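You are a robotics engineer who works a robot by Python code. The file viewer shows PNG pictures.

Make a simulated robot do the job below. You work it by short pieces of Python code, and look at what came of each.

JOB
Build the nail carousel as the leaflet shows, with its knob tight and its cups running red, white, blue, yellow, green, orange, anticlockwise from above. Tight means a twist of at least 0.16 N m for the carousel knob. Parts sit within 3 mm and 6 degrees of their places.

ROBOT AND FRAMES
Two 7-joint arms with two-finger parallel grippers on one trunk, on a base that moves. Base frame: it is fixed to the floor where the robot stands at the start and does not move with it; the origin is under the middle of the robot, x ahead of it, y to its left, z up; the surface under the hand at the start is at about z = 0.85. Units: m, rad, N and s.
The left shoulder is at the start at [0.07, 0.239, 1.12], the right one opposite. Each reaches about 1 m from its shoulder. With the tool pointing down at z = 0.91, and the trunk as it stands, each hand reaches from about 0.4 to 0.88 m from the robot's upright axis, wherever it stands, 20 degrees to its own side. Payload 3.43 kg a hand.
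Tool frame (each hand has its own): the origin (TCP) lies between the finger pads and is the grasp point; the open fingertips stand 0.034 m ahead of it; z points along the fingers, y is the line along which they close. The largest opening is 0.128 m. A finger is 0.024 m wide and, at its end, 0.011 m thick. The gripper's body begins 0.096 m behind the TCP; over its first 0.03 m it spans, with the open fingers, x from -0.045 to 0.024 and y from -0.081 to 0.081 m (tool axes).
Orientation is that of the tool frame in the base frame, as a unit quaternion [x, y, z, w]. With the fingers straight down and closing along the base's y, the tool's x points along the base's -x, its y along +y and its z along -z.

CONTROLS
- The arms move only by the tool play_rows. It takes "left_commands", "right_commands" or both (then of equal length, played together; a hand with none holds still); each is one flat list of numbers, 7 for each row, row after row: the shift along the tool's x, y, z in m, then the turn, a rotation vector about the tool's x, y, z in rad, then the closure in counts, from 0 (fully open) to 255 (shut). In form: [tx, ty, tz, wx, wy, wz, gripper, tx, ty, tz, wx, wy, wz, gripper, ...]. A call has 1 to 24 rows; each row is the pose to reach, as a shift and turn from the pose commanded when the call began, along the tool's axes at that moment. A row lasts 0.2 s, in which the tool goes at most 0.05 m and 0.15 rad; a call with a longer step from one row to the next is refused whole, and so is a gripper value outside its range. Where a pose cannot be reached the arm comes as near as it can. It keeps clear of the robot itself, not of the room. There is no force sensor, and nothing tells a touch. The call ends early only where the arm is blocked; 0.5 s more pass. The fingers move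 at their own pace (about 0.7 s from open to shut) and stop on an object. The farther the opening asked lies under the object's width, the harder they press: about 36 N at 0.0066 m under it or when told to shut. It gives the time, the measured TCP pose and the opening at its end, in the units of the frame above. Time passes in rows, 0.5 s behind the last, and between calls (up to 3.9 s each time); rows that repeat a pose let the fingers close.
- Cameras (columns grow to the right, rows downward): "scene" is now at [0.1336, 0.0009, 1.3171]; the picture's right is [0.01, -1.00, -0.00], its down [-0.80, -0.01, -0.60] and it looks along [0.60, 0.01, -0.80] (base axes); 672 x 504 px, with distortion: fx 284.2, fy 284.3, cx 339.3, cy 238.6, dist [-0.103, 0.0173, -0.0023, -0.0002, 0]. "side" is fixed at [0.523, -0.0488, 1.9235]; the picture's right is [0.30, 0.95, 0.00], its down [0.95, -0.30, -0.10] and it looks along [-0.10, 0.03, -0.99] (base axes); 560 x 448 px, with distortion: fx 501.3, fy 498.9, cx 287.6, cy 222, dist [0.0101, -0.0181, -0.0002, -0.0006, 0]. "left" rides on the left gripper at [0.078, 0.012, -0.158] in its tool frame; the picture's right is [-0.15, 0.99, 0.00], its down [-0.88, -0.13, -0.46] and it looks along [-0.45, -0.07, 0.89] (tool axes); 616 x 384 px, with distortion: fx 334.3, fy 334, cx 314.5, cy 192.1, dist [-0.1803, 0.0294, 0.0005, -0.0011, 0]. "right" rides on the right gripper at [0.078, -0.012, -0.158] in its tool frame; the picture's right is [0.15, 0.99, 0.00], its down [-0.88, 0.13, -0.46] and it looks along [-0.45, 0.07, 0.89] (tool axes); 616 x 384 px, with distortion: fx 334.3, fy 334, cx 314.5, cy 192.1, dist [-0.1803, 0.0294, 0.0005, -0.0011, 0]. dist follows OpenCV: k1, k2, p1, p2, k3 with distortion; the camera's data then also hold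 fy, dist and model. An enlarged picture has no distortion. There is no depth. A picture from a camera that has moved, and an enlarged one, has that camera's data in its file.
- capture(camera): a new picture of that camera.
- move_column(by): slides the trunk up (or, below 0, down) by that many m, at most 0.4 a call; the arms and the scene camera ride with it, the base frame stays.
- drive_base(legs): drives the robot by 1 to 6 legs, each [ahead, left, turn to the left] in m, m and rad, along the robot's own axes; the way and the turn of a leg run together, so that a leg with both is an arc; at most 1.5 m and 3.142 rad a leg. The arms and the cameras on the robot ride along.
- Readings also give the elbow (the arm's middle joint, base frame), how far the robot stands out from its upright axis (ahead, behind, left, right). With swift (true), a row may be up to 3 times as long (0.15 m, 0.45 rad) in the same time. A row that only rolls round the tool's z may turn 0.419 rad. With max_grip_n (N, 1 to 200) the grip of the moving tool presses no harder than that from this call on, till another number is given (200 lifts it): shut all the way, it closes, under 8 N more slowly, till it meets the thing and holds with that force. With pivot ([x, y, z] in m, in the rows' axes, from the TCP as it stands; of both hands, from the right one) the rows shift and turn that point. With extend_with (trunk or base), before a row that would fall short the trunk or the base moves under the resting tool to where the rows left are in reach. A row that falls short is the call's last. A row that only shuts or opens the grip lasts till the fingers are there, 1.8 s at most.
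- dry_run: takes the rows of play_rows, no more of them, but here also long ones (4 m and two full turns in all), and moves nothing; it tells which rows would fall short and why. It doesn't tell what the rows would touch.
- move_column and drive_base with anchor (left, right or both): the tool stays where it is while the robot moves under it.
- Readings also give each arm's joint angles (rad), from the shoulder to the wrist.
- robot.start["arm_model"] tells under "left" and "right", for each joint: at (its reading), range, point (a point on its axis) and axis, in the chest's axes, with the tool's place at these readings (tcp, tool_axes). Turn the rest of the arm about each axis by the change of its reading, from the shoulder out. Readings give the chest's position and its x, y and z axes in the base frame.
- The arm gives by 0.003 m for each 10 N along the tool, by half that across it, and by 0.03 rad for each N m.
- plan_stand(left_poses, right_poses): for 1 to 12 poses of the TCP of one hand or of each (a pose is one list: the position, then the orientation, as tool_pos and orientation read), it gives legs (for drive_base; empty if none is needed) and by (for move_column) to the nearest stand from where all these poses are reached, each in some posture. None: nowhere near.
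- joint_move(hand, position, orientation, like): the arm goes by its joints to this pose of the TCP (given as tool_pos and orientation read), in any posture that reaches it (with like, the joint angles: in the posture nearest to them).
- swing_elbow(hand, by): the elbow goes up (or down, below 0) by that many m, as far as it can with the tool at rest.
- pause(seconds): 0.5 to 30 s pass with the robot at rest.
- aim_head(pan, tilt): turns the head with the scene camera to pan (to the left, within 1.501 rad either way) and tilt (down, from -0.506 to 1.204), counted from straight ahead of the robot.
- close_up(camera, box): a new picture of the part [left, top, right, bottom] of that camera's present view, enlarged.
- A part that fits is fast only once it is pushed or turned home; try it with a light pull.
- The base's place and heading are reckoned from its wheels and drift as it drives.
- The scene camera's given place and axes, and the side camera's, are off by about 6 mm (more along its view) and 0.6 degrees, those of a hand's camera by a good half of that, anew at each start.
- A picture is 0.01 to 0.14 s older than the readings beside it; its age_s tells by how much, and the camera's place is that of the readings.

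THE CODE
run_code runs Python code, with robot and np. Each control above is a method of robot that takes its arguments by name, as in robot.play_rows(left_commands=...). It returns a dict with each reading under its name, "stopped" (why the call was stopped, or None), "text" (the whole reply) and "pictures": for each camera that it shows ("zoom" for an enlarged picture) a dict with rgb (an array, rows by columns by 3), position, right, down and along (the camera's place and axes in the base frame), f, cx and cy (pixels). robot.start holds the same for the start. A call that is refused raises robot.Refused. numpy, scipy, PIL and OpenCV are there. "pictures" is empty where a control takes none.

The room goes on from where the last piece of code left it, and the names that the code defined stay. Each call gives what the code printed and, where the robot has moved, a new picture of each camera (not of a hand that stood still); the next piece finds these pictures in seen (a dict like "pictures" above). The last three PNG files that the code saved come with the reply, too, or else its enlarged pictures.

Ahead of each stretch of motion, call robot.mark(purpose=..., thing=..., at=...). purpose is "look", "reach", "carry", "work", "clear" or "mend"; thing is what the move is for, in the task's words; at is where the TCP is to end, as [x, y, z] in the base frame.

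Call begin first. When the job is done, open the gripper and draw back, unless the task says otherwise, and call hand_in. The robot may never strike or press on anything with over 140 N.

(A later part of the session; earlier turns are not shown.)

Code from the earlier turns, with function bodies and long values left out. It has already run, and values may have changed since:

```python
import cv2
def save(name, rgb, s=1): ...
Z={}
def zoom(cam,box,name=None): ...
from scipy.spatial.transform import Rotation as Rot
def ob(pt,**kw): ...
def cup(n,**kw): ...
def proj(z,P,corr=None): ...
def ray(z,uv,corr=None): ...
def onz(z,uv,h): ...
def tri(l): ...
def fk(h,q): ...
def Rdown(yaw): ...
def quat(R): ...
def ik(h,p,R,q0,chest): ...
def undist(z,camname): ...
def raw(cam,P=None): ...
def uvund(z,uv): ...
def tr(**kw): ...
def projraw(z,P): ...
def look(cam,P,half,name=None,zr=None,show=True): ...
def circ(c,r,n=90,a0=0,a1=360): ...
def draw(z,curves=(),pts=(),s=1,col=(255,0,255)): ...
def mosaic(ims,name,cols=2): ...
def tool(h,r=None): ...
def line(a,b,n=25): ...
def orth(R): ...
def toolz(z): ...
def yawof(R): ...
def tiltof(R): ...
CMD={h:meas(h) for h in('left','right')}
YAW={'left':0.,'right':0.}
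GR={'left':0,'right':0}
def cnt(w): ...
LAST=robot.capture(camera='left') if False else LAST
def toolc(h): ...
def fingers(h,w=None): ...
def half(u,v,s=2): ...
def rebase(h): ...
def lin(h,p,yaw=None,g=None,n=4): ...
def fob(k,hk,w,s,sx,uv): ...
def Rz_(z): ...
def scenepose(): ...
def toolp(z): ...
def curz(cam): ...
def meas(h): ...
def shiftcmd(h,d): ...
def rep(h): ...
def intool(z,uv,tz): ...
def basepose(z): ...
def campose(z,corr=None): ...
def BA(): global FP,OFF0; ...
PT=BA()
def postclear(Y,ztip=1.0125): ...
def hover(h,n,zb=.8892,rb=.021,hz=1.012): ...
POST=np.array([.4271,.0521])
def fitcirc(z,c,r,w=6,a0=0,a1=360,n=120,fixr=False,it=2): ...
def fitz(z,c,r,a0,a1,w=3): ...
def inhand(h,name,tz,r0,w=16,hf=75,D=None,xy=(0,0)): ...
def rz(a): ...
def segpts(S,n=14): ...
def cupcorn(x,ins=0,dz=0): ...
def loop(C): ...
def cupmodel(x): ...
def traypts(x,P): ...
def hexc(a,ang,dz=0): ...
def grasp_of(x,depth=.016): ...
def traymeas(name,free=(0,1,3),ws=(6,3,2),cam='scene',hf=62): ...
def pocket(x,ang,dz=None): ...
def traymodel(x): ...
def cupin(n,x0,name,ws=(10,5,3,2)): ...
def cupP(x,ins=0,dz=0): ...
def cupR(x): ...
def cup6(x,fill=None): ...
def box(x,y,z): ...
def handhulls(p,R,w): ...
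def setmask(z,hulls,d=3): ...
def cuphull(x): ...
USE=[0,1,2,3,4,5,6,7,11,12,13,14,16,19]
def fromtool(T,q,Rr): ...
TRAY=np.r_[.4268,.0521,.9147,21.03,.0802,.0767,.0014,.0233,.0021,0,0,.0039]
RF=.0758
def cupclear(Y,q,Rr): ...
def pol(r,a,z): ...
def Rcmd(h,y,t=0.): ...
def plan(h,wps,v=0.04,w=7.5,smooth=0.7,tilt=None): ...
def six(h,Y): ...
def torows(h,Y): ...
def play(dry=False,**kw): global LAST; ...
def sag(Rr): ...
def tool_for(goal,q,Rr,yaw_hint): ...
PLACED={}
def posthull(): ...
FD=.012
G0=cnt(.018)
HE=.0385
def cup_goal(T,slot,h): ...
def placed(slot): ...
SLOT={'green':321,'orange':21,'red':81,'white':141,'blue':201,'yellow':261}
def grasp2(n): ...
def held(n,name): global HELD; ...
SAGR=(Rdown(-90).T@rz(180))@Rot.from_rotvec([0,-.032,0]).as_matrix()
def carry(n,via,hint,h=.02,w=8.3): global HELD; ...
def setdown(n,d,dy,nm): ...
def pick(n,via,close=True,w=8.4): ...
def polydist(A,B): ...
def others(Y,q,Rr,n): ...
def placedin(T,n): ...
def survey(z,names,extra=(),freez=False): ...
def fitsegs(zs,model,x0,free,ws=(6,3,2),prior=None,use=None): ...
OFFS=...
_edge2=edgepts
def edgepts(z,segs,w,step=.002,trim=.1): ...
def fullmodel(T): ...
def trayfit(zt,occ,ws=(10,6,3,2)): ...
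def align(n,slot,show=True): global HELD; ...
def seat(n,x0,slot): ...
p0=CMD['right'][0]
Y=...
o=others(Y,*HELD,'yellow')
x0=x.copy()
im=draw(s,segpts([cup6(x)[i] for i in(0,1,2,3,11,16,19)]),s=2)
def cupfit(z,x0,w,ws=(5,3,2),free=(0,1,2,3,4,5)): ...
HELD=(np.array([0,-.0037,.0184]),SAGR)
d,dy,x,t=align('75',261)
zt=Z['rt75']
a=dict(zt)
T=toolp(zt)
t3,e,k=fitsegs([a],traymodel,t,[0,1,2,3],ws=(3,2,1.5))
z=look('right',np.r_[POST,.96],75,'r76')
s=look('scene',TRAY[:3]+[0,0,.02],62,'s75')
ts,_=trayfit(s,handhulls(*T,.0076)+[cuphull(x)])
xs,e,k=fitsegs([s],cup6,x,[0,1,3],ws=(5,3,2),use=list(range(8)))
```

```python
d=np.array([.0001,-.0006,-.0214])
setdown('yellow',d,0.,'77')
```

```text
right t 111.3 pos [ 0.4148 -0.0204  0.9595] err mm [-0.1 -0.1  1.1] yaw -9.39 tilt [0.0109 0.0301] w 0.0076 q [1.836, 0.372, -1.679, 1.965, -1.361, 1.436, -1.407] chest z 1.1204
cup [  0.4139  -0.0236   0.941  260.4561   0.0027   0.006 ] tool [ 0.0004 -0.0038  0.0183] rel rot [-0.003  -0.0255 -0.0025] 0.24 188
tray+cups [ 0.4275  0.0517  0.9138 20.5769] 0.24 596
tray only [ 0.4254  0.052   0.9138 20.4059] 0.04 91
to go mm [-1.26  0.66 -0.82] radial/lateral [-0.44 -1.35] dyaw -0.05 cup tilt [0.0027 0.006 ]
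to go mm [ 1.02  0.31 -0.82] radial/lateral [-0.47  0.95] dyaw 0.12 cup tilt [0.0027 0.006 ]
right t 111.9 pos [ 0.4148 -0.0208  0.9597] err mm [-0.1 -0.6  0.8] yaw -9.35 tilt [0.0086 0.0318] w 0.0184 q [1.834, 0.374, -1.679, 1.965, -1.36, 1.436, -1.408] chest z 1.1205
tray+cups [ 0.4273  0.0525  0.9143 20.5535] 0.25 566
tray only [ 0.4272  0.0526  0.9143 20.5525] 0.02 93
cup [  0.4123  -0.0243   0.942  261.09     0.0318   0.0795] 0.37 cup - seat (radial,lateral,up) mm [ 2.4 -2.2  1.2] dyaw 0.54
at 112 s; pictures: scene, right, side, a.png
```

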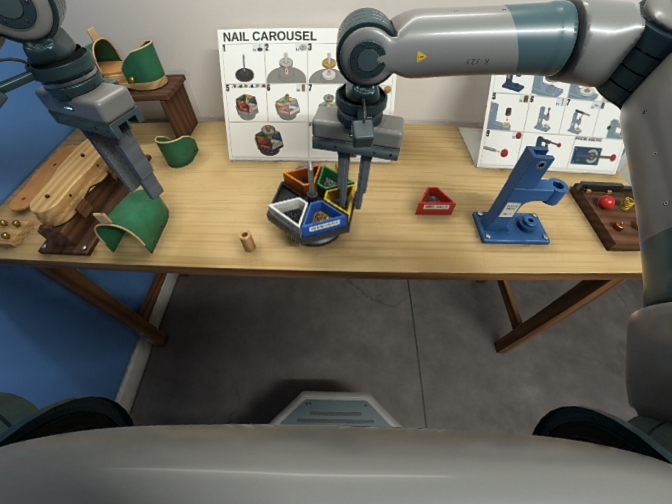

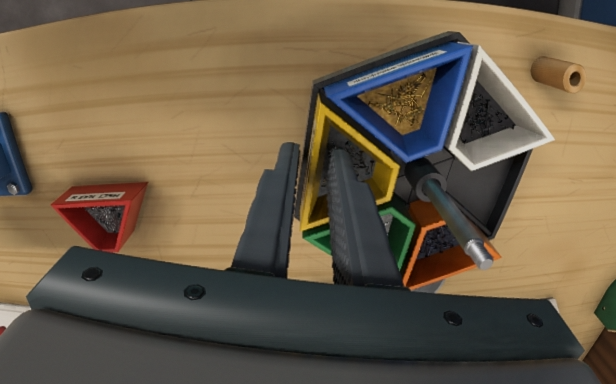

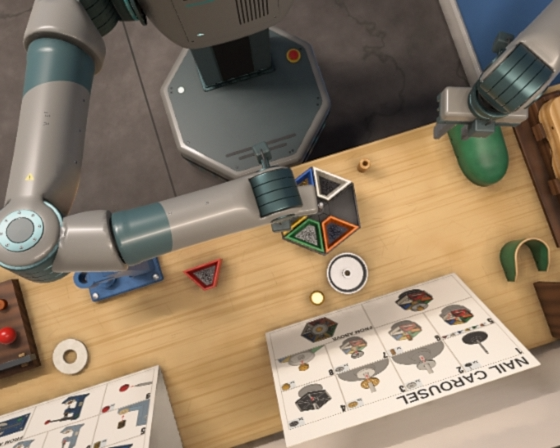

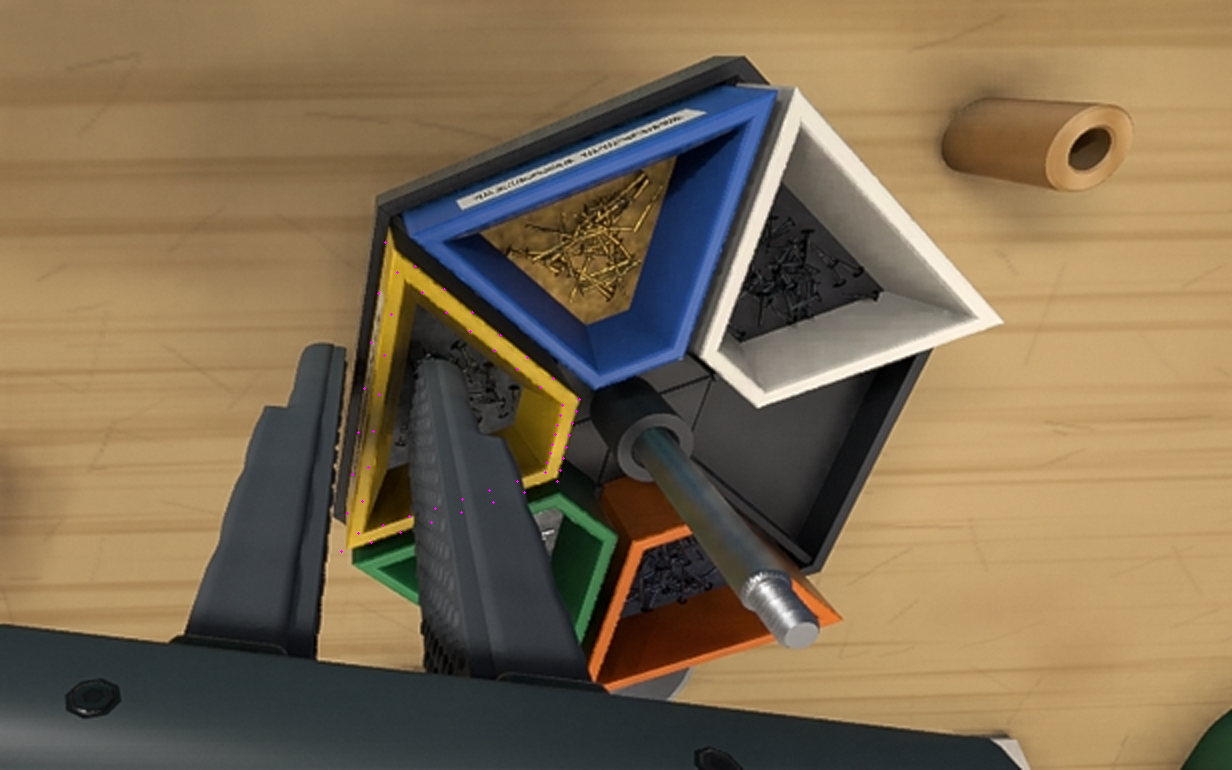

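```python
OFFS['yellow']=np.array([.0003,-.0005,-.0006,0]);z=Z['r77b'];T=toolp(z);setmask(z,handhulls(*T,.0184))
t=TRAY.copy();t[:4]=[.4273,.0525,.9143,20.55]
x,e,k=fitsegs([z],cup6,placedin(t,'yellow'),[0,1,2,3],ws=(5,3,2),use=[0,1,2,3,4,5,6,7,12,13,14]);x,e,k=fitsegs([z],cup6,x,[0,1,2,3,4,5],ws=(3,2),use=[0,1,2,3,4,5,6,7,12,13,14])
g=traypts(t,[rz(260.55)@[RF,0,-FD+HE]])[0];o=np.r_[(x[:3]-g)@rz(260.55),x[3]-260.55];print(x,e,o);OFFS['yellow']=np.r_[o[:2],-.0006,o[3]]
save('a.png',draw(z,segpts(cup6(x)[:8]),s=1))
s=look('scene',TRAY[:3]+[0,0,.02],62,'s78')
for n,o,t,C in survey(s,list(PLACED),handhulls(*T,.0184),freez=True): pass
save('b.png',draw(s,C,s=2))
```

```text
[  0.414   -0.0228   0.9403 260.8538   0.0041   0.0077] 0.25 [ 0.0006 -0.0008 -0.0005  0.3038]
tray [ 0.4271  0.0524  0.9147 20.5742] 0.02 85
blue [-0.9  0.3 -1.2] -0.03 0.24 203
orange [ 0.6 -1.1 -0.5] 0.3 0.25 163
white [-0.1  0.8 -0.9] 0.21 0.24 203
green [ 1.5  0.6 -1.9] 0.24 0.25 127
yellow [ 1.2 -2.6  1.5] 0.09 0.26 163
at 112 s; pictures: a.png, b.png
```

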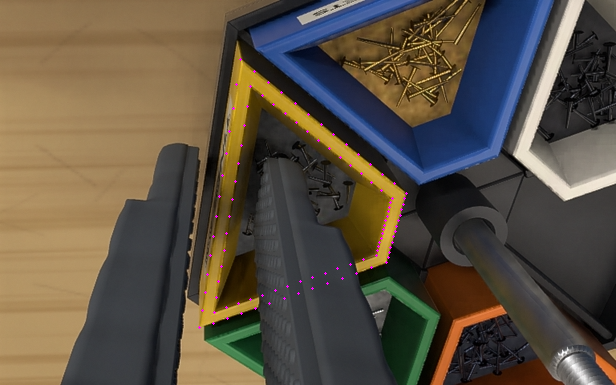

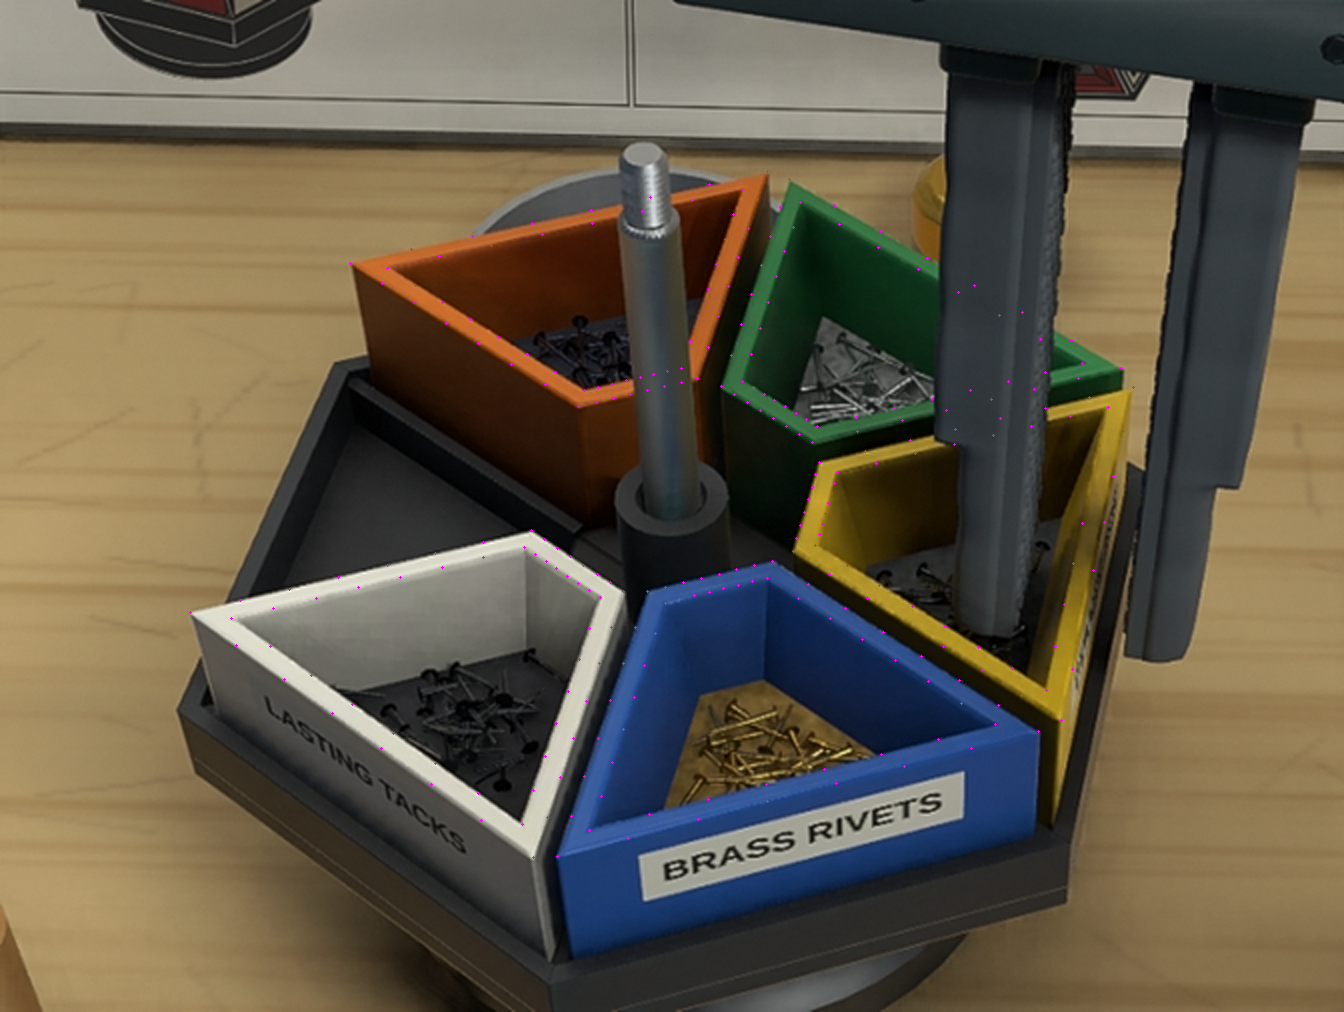

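```python
p0=CMD['right'][0];y0=YAW['right']
Y,C=pick('red',[(p0+[0,0,.03],y0,G0,.02),([.425,-.075,1.002],-35,G0)]);print(len(Y),Y[:,:4].round(3).tolist())
assert 'every row' in play(dry=True,right=Y)
play(right=np.vstack([Y,C]))
x=held('red','r79')
s=look('scene',TRAY[:3]+[0,0,.02],62,'s79')
for n,o,t,C in survey(s,list(PLACED),freez=True): pass
save('b.png',draw(s,C,s=1))
```

```text
16 post clearance 0.0415
16 [[0.415, -0.02, 0.968, -9.51], [0.415, -0.023, 0.983, -10.91], [0.418, -0.036, 0.992, -16.635], [0.421, -0.053, 0.997, -24.659], [0.425, -0.071, 0.999, -32.87], [0.429, -0.09, 0.997, -41.082], [0.435, -0.111, 0.991, -49.294], [0.441, -0.131, 0.984, -57.506], [0.447, -0.151, 0.978, -65.718], [0.452, -0.172, 0.971, -73.927], [0.458, -0.192, 0.964, -81.908], [0.462, -0.205, 0.952, -87.375], [0.463, -0.208, 0.932, -88.603], [0.463, -0.208, 0.917, -88.649], [0.463, -0.208, 0.908, -88.649], [0.463, -0.208, 0.905, -88.649]]
dry 16 every row is in reach
right t 116.2 pos [ 0.463  -0.2088  0.906 ] err mm [ 0.2 -0.4  1.2] yaw -88.61 tilt [0.0093 0.0003] w 0.008 q [1.864, 0.738, -1.901, 1.981, -1.433, 1.363, -0.4] chest z 1.1195
cup [  0.4589  -0.2079   0.8882 181.31     0.0073  -0.0016] tool [ 0.001  -0.0042  0.0177] rel rot [ 0.0074 -0.0108 -0.0013] 0.23 192
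tray [ 0.4268  0.0525  0.9147 20.6012] 0.03 110
blue [-1.1  0.5 -1. ] 0.08 0.24 203
orange [ 2.  -1.6 -1.5] 0.22 0.24 163
white [-0.4  0.6 -0.9] 0.17 0.25 203
green [ 0.7 -0.3 -0.7] 0.35 0.24 203
yellow [ 1.  -1.1  0.4] 0.49 0.25 203
at 116 s; pictures: scene, right, side, a.png, b.png
```

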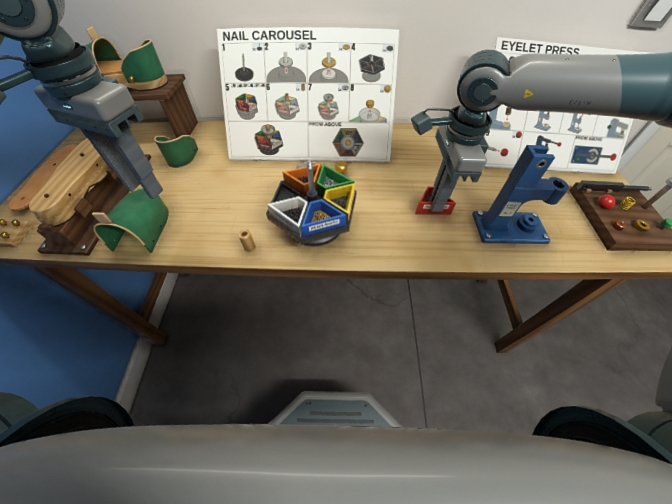

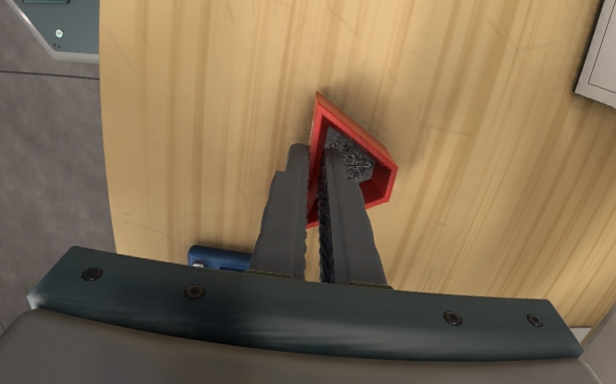

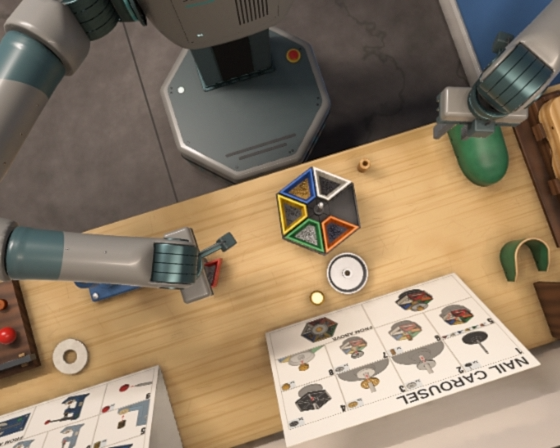

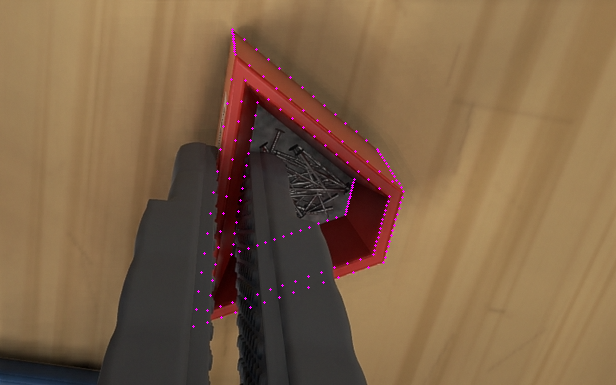

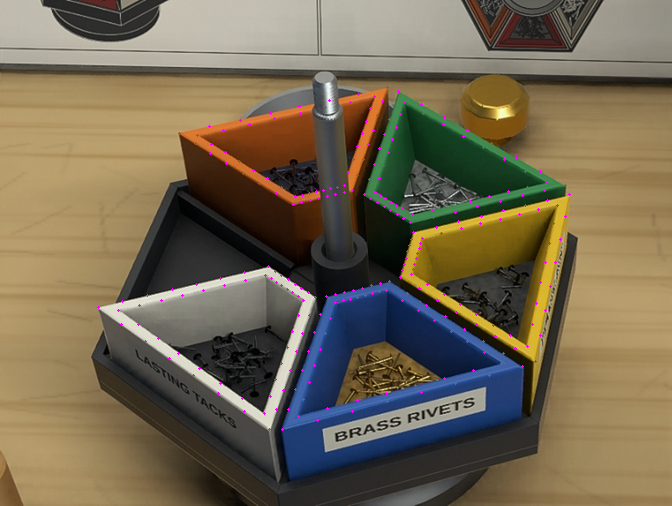

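```python
p0=CMD['right'][0]
Y=carry('red',lambda y:[(p0+[0,.003,.04],-89,255,.02),([.485,-.11,1.02],-100,255,.04),(pol(.075,0,1.025),-135,255,.04),(pol(.1,50,1.022),-168,255,.03),(pol(.09,79,1.014),y,255,.022),(pol(.074,80.5,.999),y,255,.012)],-189.5);print(Y)
o=others(Y,*HELD,'red');print(o)
assert min(o.values())>3.5 and cupclear(Y,*HELD)>.012 and len(Y)<=24
assert 'every row' in play(dry=True,right=Y)
play(right=Y)
d,dy,x,t=align('80',81)
```

```text
22 cup clear 0.0208 fingers 0.0468
[[   0.4628   -0.2076    0.914   -88.732   255.       -0.008 ]
 [   0.463    -0.2052    0.9315  -89.0119  255.       -0.016 ]
 [   0.4657   -0.193     0.9522  -90.4261  255.       -0.024 ]
 [   0.4718   -0.1668    0.9751  -93.4497  255.       -0.032 ]
 [   0.4786   -0.137     0.9981  -96.9557  255.       -0.032 ]
 [   0.4847   -0.1053    1.0155 -101.638   255.       -0.032 ]
 [   0.4892   -0.0697    1.021  -108.7249  255.       -0.032 ]
 [   0.4931   -0.0328    1.0224 -116.6668  255.       -0.032 ]
 [   0.497     0.0041    1.0235 -124.6549  255.       -0.032 ]
 [   0.5001    0.0388    1.0244 -132.6433  255.       -0.032 ]
 [   0.5       0.0644    1.0244 -140.6317  255.       -0.032 ]
 [   0.4977    0.0837    1.0238 -148.6201  255.       -0.032 ]
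 [   0.495     0.1022    1.023  -156.6085  255.       -0.032 ]
 [   0.4911    0.1195    1.0221 -164.5969  255.       -0.032 ]
 [   0.4804    0.1304    1.0202 -172.5849  255.       -0.032 ]
 [   0.4639    0.1355    1.0173 -180.4994  255.       -0.032 ]
 [   0.4492    0.1375    1.0134 -186.985   255.       -0.032 ]
 [   0.4423    0.1331    1.0068 -189.2738  255.       -0.032 ]
 [   0.4396    0.1268    0.9979 -189.4449  255.       -0.032 ]
 [   0.4381    0.1241    0.9875 -189.4465  255.       -0.032 ]
 [   0.4377    0.1236    0.9805 -189.4465  255.       -0.032 ]
 [   0.4377    0.1236    0.9785 -189.4465  255.       -0.032 ]]
{'blue': 30.5, 'orange': 4.7, 'white': 4.7, 'green': 26.4, 'yellow': 31.1, 'tray': 7.7}
dry 22 every row is in reach
right t 120.9 pos [0.4376 0.1236 0.9798] err mm [-0.1  0.   1.3] yaw 170.79 tilt [-0.0056 -0.034 ] w 0.0078 q [2.091, -0.061, -1.967, 1.553, -1.007, 1.241, 1.566] chest z 1.1192
cup [ 0.4389  0.1268  0.962  80.8528  0.0055  0.0085] tool [ 0.0008 -0.0039  0.0177] rel rot [ 0.0054 -0.0259  0.0012] 0.24 190
tray+cups [ 0.4271  0.0522  0.9141 20.6933] 0.29 773
tray only [ 0.4272  0.0527  0.9141 20.7955] 0.06 20
to go mm [  0.66   1.05 -21.58] radial/lateral [ 1.14 -0.48] dyaw -0.06 cup tilt [0.0055 0.0085]
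to go mm [  0.63   0.5  -21.58] radial/lateral [ 0.6  -0.54] dyaw -0.16 cup tilt [0.0055 0.0085]
at 121 s; pictures: scene, right, side, a.png
```

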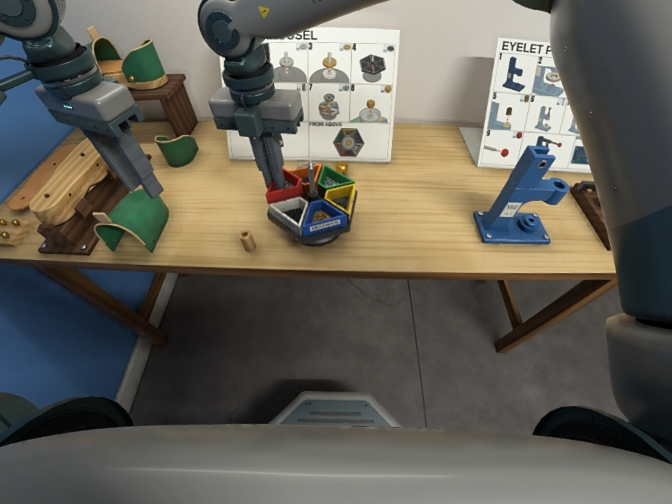

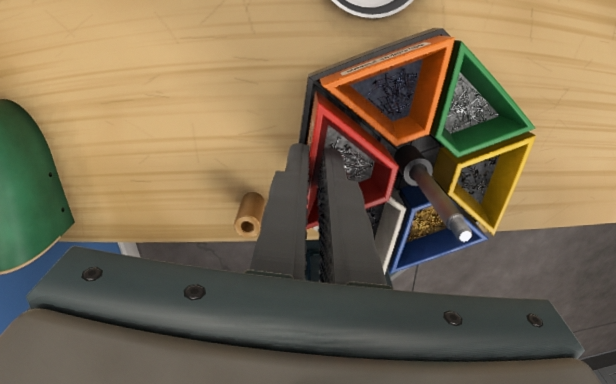

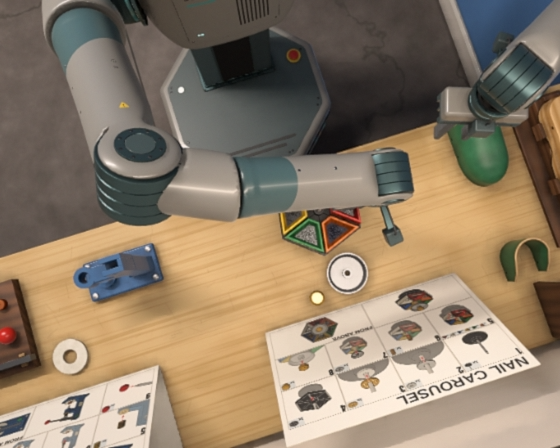

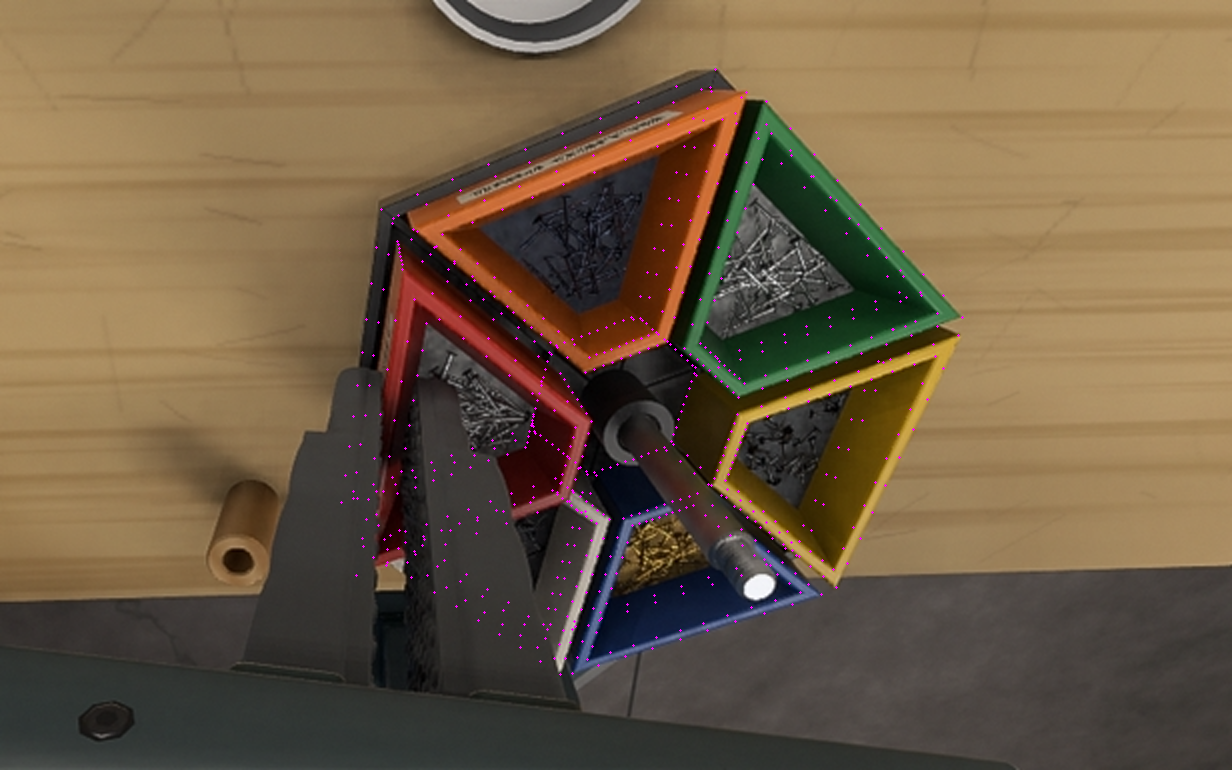

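```python
def seat(n,x0,slot):
    w=LAST['right_grip_width'];T=meas('right');U=[0,1,2,3,4,5,6,7,12,13,14]
    zt=look('right',(cupP(x0).mean(0)+TRAY[:3])/2-[0,0,.01],215,'rt'+n);t,_=trayfit(zt,handhulls(*T,w)+[cuphull(x0)]);nm=[k for k in SLOT if SLOT[k]==slot][0]
    z=look('right',cupP(x0).mean(0)-[0,0,.015],140,'r'+n);setmask(z,handhulls(*T,w));x,e,k=fitsegs([z],cup6,placedin(t,nm),[0,1,2,3],ws=(5,3,2),use=U);x,e,k=fitsegs([z],cup6,x,[0,1,2,3,4,5],ws=(3,2),use=U)
    a=t[3]+60*round((slot-t[3])/60);g=traypts(t,[rz(a)@[RF,0,-FD+HE]])[0];o=np.r_[(x[:3]-g)@rz(a),(x[3]-a+180)%360-180]
    print('cup',x,e,'cup - seat (radial,lateral,up) mm',(o[:3]*1e3).round(1),'dyaw',o[3].round(2));OFFS[nm]=np.r_[o[:2],-.0006,o[3]]
    save('a.png',draw(zt,segpts(cup6(x)[:8],8),s=2));return x,t
d=np.array([.0005,.0005,-.021])
setdown('red',d,-.15,'81')
```

```text
right t 122.3 pos [0.438  0.1249 0.9592] err mm [-0.2  0.8  1.8] yaw 170.69 tilt [-0.0047 -0.0346] w 0.0078 q [2.065, -0.07, -1.986, 1.56, -1.031, 1.211, 1.58] chest z 1.1192
cup [ 0.4394  0.128   0.941  80.6729  0.0084  0.0081] tool [ 0.0008 -0.0039  0.0181] rel rot [ 0.0094 -0.0268 -0.0002] 0.24 188
tray+cups [ 0.4271  0.0525  0.9146 20.6523] 0.3 723
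tray only [ 0.4274  0.0528  0.9146 20.3984] 0.05 16
to go mm [ 0.94 -0.17 -0.12] radial/lateral [-0.01 -0.96] dyaw -0.27 cup tilt [0.0084 0.0081]
to go mm [ 0.39 -0.5  -0.12] radial/lateral [-0.43 -0.46] dyaw -0.02 cup tilt [0.0084 0.0081]
right t 122.9 pos [0.438  0.1249 0.9587] err mm [-0.2  0.8  0.8] yaw 170.29 tilt [-0.0049 -0.035 ] w 0.0185 q [2.066, -0.072, -1.988, 1.559, -1.03, 1.211, 1.587] chest z 1.1192
tray+cups [ 0.427   0.0523  0.914  20.7162] 0.31 706
tray only [ 0.427   0.0525  0.914  20.9874] 0.02 15
cup [ 0.4394  0.128   0.9411 80.7008 -0.0001  0.0056] 0.18 cup - seat (radial,lateral,up) mm [0.9 0.  0.6] dyaw -0.02
at 123 s; pictures: scene, right, side, a.png
```

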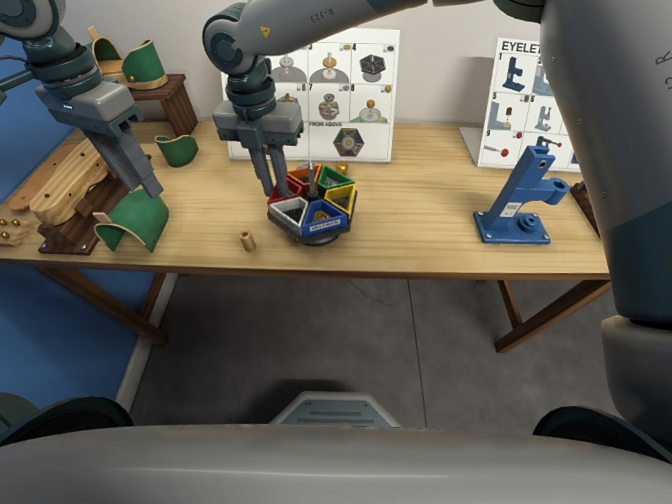

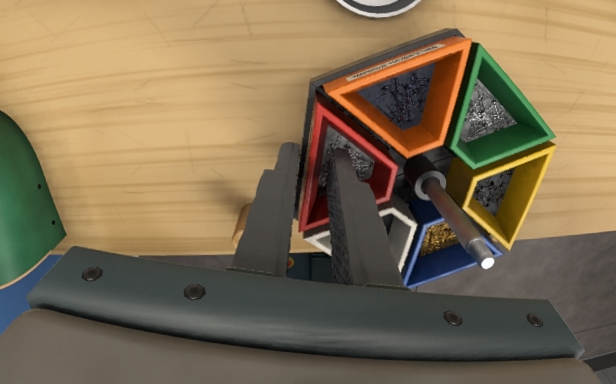

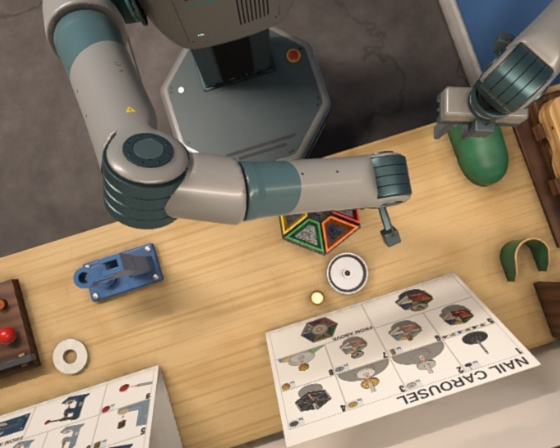

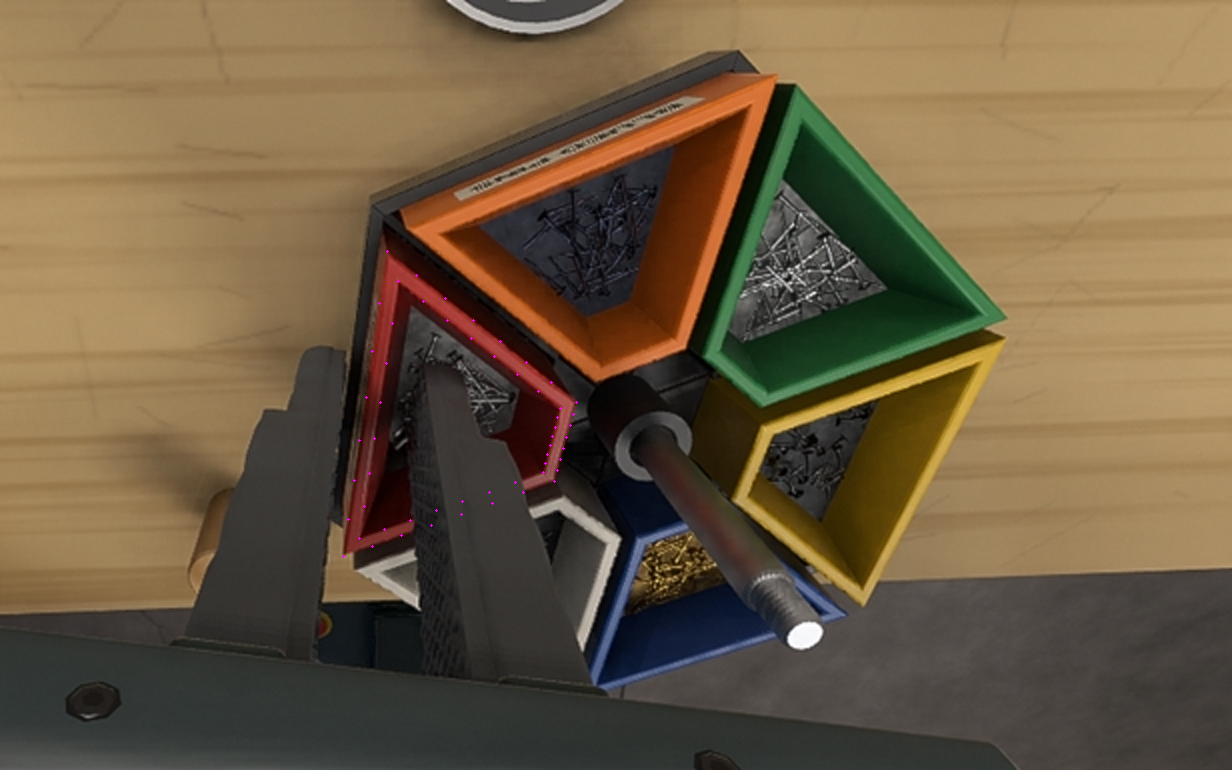

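```python
p0=CMD['right'][0];y0=YAW['right'];GK=cnt(.046)
YR=plan('right',[(p0+[0,0,.03],y0,G0,.02),([.50,.11,1.01],-165,G0),([.545,0,1.03],-115,GK),([.55,-.18,1.05],-35,GK)],w=8.3,smooth=.6,tilt=0.)
sp=PT['spacer'][:2]+[.002,-.0012];g=cnt(.036)
YL=plan('left',[([.365,.22,.99],-20,g,.03),([*sp,.955],-20,g,.025),([*sp,.92],-20,g,.018),([*sp,.906],-20,g,.01)],smooth=.6)
YL=np.vstack([np.tile(np.r_[CMD['left'][0],-20,GR['left'],0],(len(YR)-len(YL),1)),YL]);print(len(YR),len(YL),postclear(YR))
assert 'every row' in play(dry=True,right=YR,left=YL) and postclear(YR)>.015 and len(YR)<=24
robot.mark(purpose="reach",thing="spacer",at=[.3603,.1787,.906])
play(left=YL,right=YR)
z,c,r,q=inhand('left','l82',.012,.0056,w=16);save('a.png',draw(z,[circ(c,r,30),circ(c,.011,40)],s=1))
s=look('scene',TRAY[:3]+[0,0,.02],62,'s82')
for n,o,t,C in survey(s,list(PLACED),freez=False): pass
save('b.png',draw(s,C,s=2))
```

```text
22 22 0.0391
dry 22 every row is in reach
left t 128.6 pos [0.3617 0.1784 0.9066] err mm [-0.7  0.9  0.6] yaw -19.94 tilt [-0.0032 -0.0014] w 0.0366 q [1.819, 0.752, -1.789, 2.288, -1.468, 1.415, -1.984] chest z 1.1167
right t 128.6 pos [ 0.5495 -0.1801  1.0515] err mm [-0.5 -0.1  1.5] yaw -34.96 tilt [0.0006 0.0016] w 0.0465 q [1.929, 0.569, -1.672, 1.555, -1.274, 1.665, -1.543] chest z 1.1167
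in hand [0.0014 0.0004 0.012 ] dia 12.68 fit 0.018
tray [ 0.4268  0.0525  0.9147 20.5931] 0.02 48
blue [-0.9  0.4 -0.7] 0.12 0.24 203
orange [ 0.9 -1.3 -0.6] 0.3 0.25 163
white [-0.3  0.8 -0.6] 0.25 0.23 203
green [ 0.4 -0.5 -0.3] 0.48 0.24 203
yellow [ 0.7 -0.  -0.6] 0.51 0.24 203
red [ 0.5  0.2 -0.6] 0.28 0.25 203
at 129 s; pictures: scene, right, left, side, a.png, b.png
```

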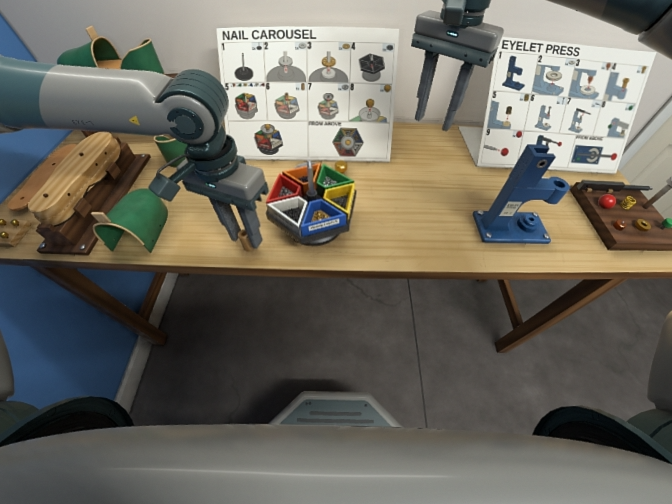

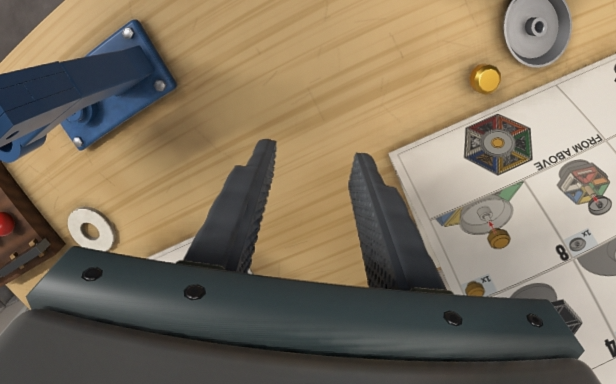

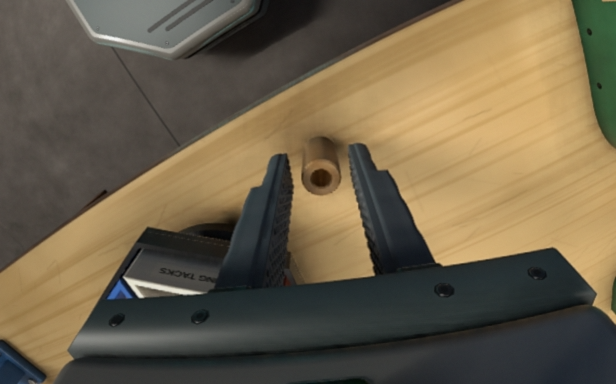

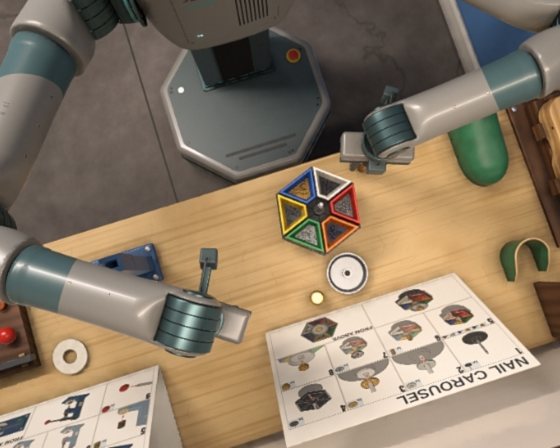

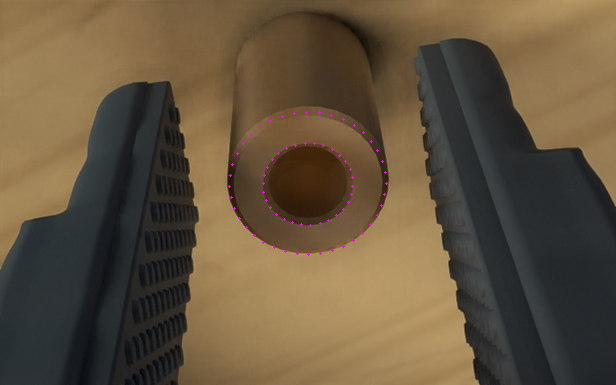

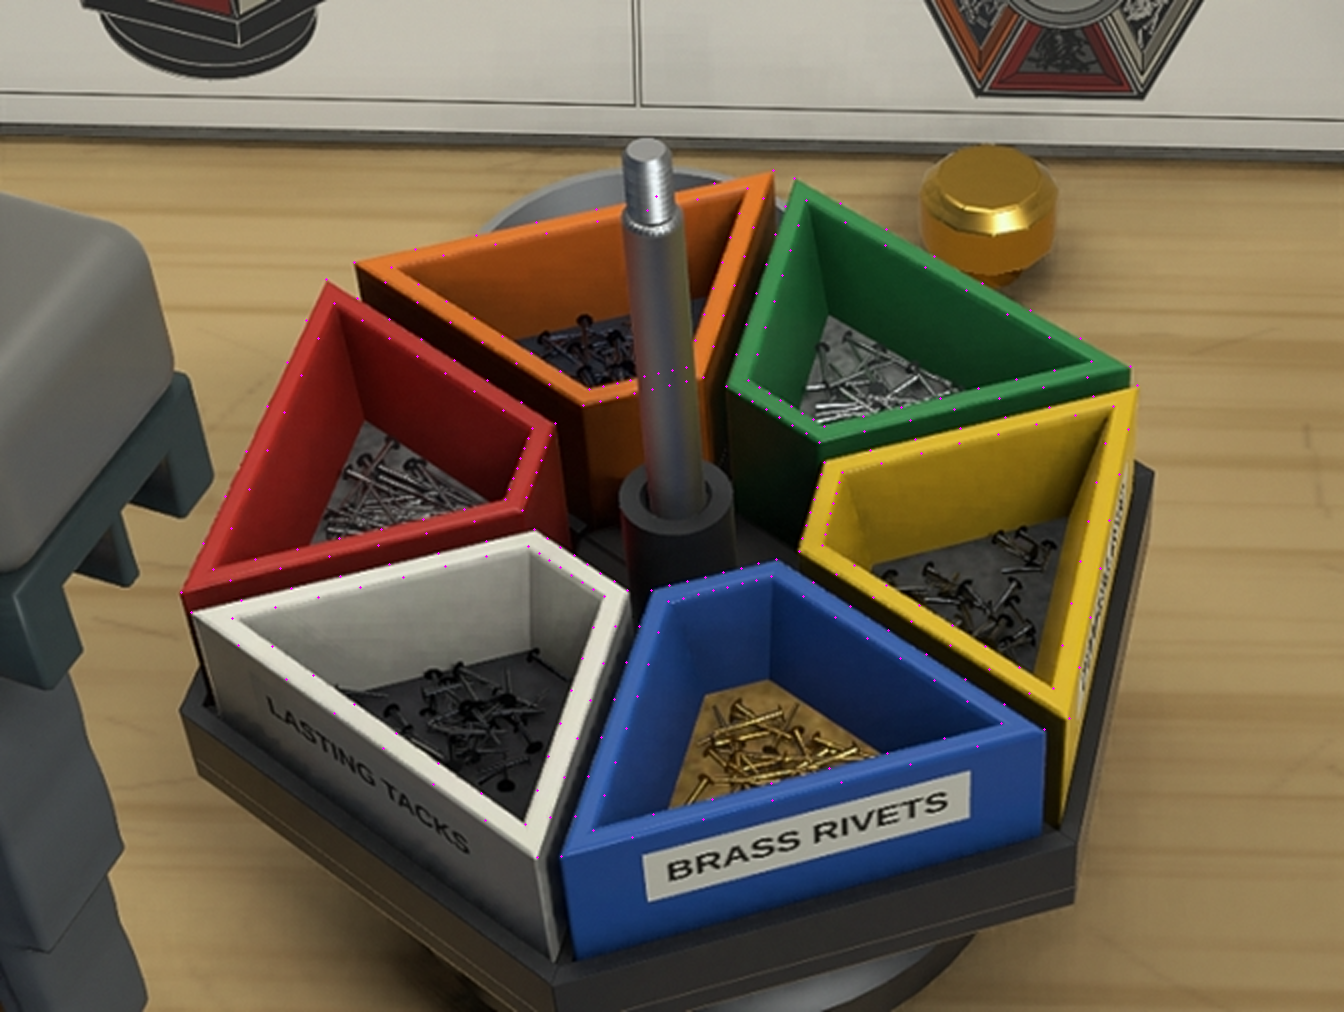

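```python
p=CMD['left'][0]+[-.001,.0007,0]
play(left=np.array([np.r_[p,-20,cnt(.028)],np.r_[p,-20,255],np.r_[p,-20,255]]))
assert .019<LAST['left_grip_width']<.024
z,c,r,q=inhand('left','l83',.0125,.00635,w=12)
robot.mark(purpose="carry",thing="spacer",at=[.427,.052,.995])
P=np.array([.4275,.0519])-(Rdown(-20)@[q[0],q[1],0])[:2];print(P)
Y=plan('left',[(p+[0,0,.08],-20,255,.03),([.385,.135,1.075],-20,255,.035),([*(P+[-.006,.012]),1.097],-20,255,.03),([*P,1.091],-20,255,.014),([*P,1.078],-20,255,.008)],smooth=.6)
for y in Y: print(y[:3],round(np.linalg.norm(y[:2]-POST),3),round(y[2]-.0575,3))
play(left=Y)
z,c,r,q=inhand('left','l84',.0125,.00635,w=8)
z=look('left',np.r_[POST,1.0],90,'l85');save('a.png',draw(z,[circ(c,r,20),circ(c-[0,0,.045],.011,30),circ(np.r_[POST,.9372],.01,20)],s=2))
s=look('scene',np.r_[POST,1.025],40,'s85');save('b.png',draw(s,[circ(c,r,20),circ(c-[0,0,.045],.011,30),circ(np.r_[POST,1.0122],.003,12)],s=2))
```

```text
left t 129.5 pos [0.3595 0.1792 0.907 ] err mm [-1.9  0.9  1. ] yaw -20.03 tilt [-0.0046 -0.0024] w 0.0214 q [1.817, 0.754, -1.789, 2.293, -1.466, 1.415, -1.981] chest z 1.1167
in hand [0.0005 0.     0.0125] dia 12.75 fit 0.009
[0.428  0.0517]
[0.3613 0.1782 0.92  ] 0.142 0.863
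[0.3614 0.1782 0.9462] 0.142 0.889
[0.3622 0.1767 0.9752] 0.141 0.918
[0.3667 0.1685 1.0046] 0.131 0.947
[0.3742 0.1548 1.0341] 0.116 0.977
[0.3825 0.1394 1.0615] 0.098 1.004
[0.3933 0.119  1.0786] 0.075 1.021
[0.4059 0.0947 1.0874] 0.048 1.03
[0.4177 0.0718 1.0932] 0.022 1.036
[0.4253 0.0571 1.0921] 0.005 1.035
[0.4277 0.0522 1.0858] 0.001 1.028
[0.428  0.0517 1.0799] 0.001 1.022
[0.428  0.0517 1.078 ] 0.001 1.02
left t 132.5 pos [0.4278 0.0522 1.0785] err mm [-0.2  0.4  0.5] yaw -20.03 tilt [ 0.0008 -0.0004] w 0.0214 q [2.032, 0.41, -1.623, 1.838, -1.134, 1.588, -2.072] chest z 1.1185
in hand [0.0009 0.     0.0125] dia 11.1 fit 0.013
at 133 s; pictures: scene, left, side, a.png, b.png
```

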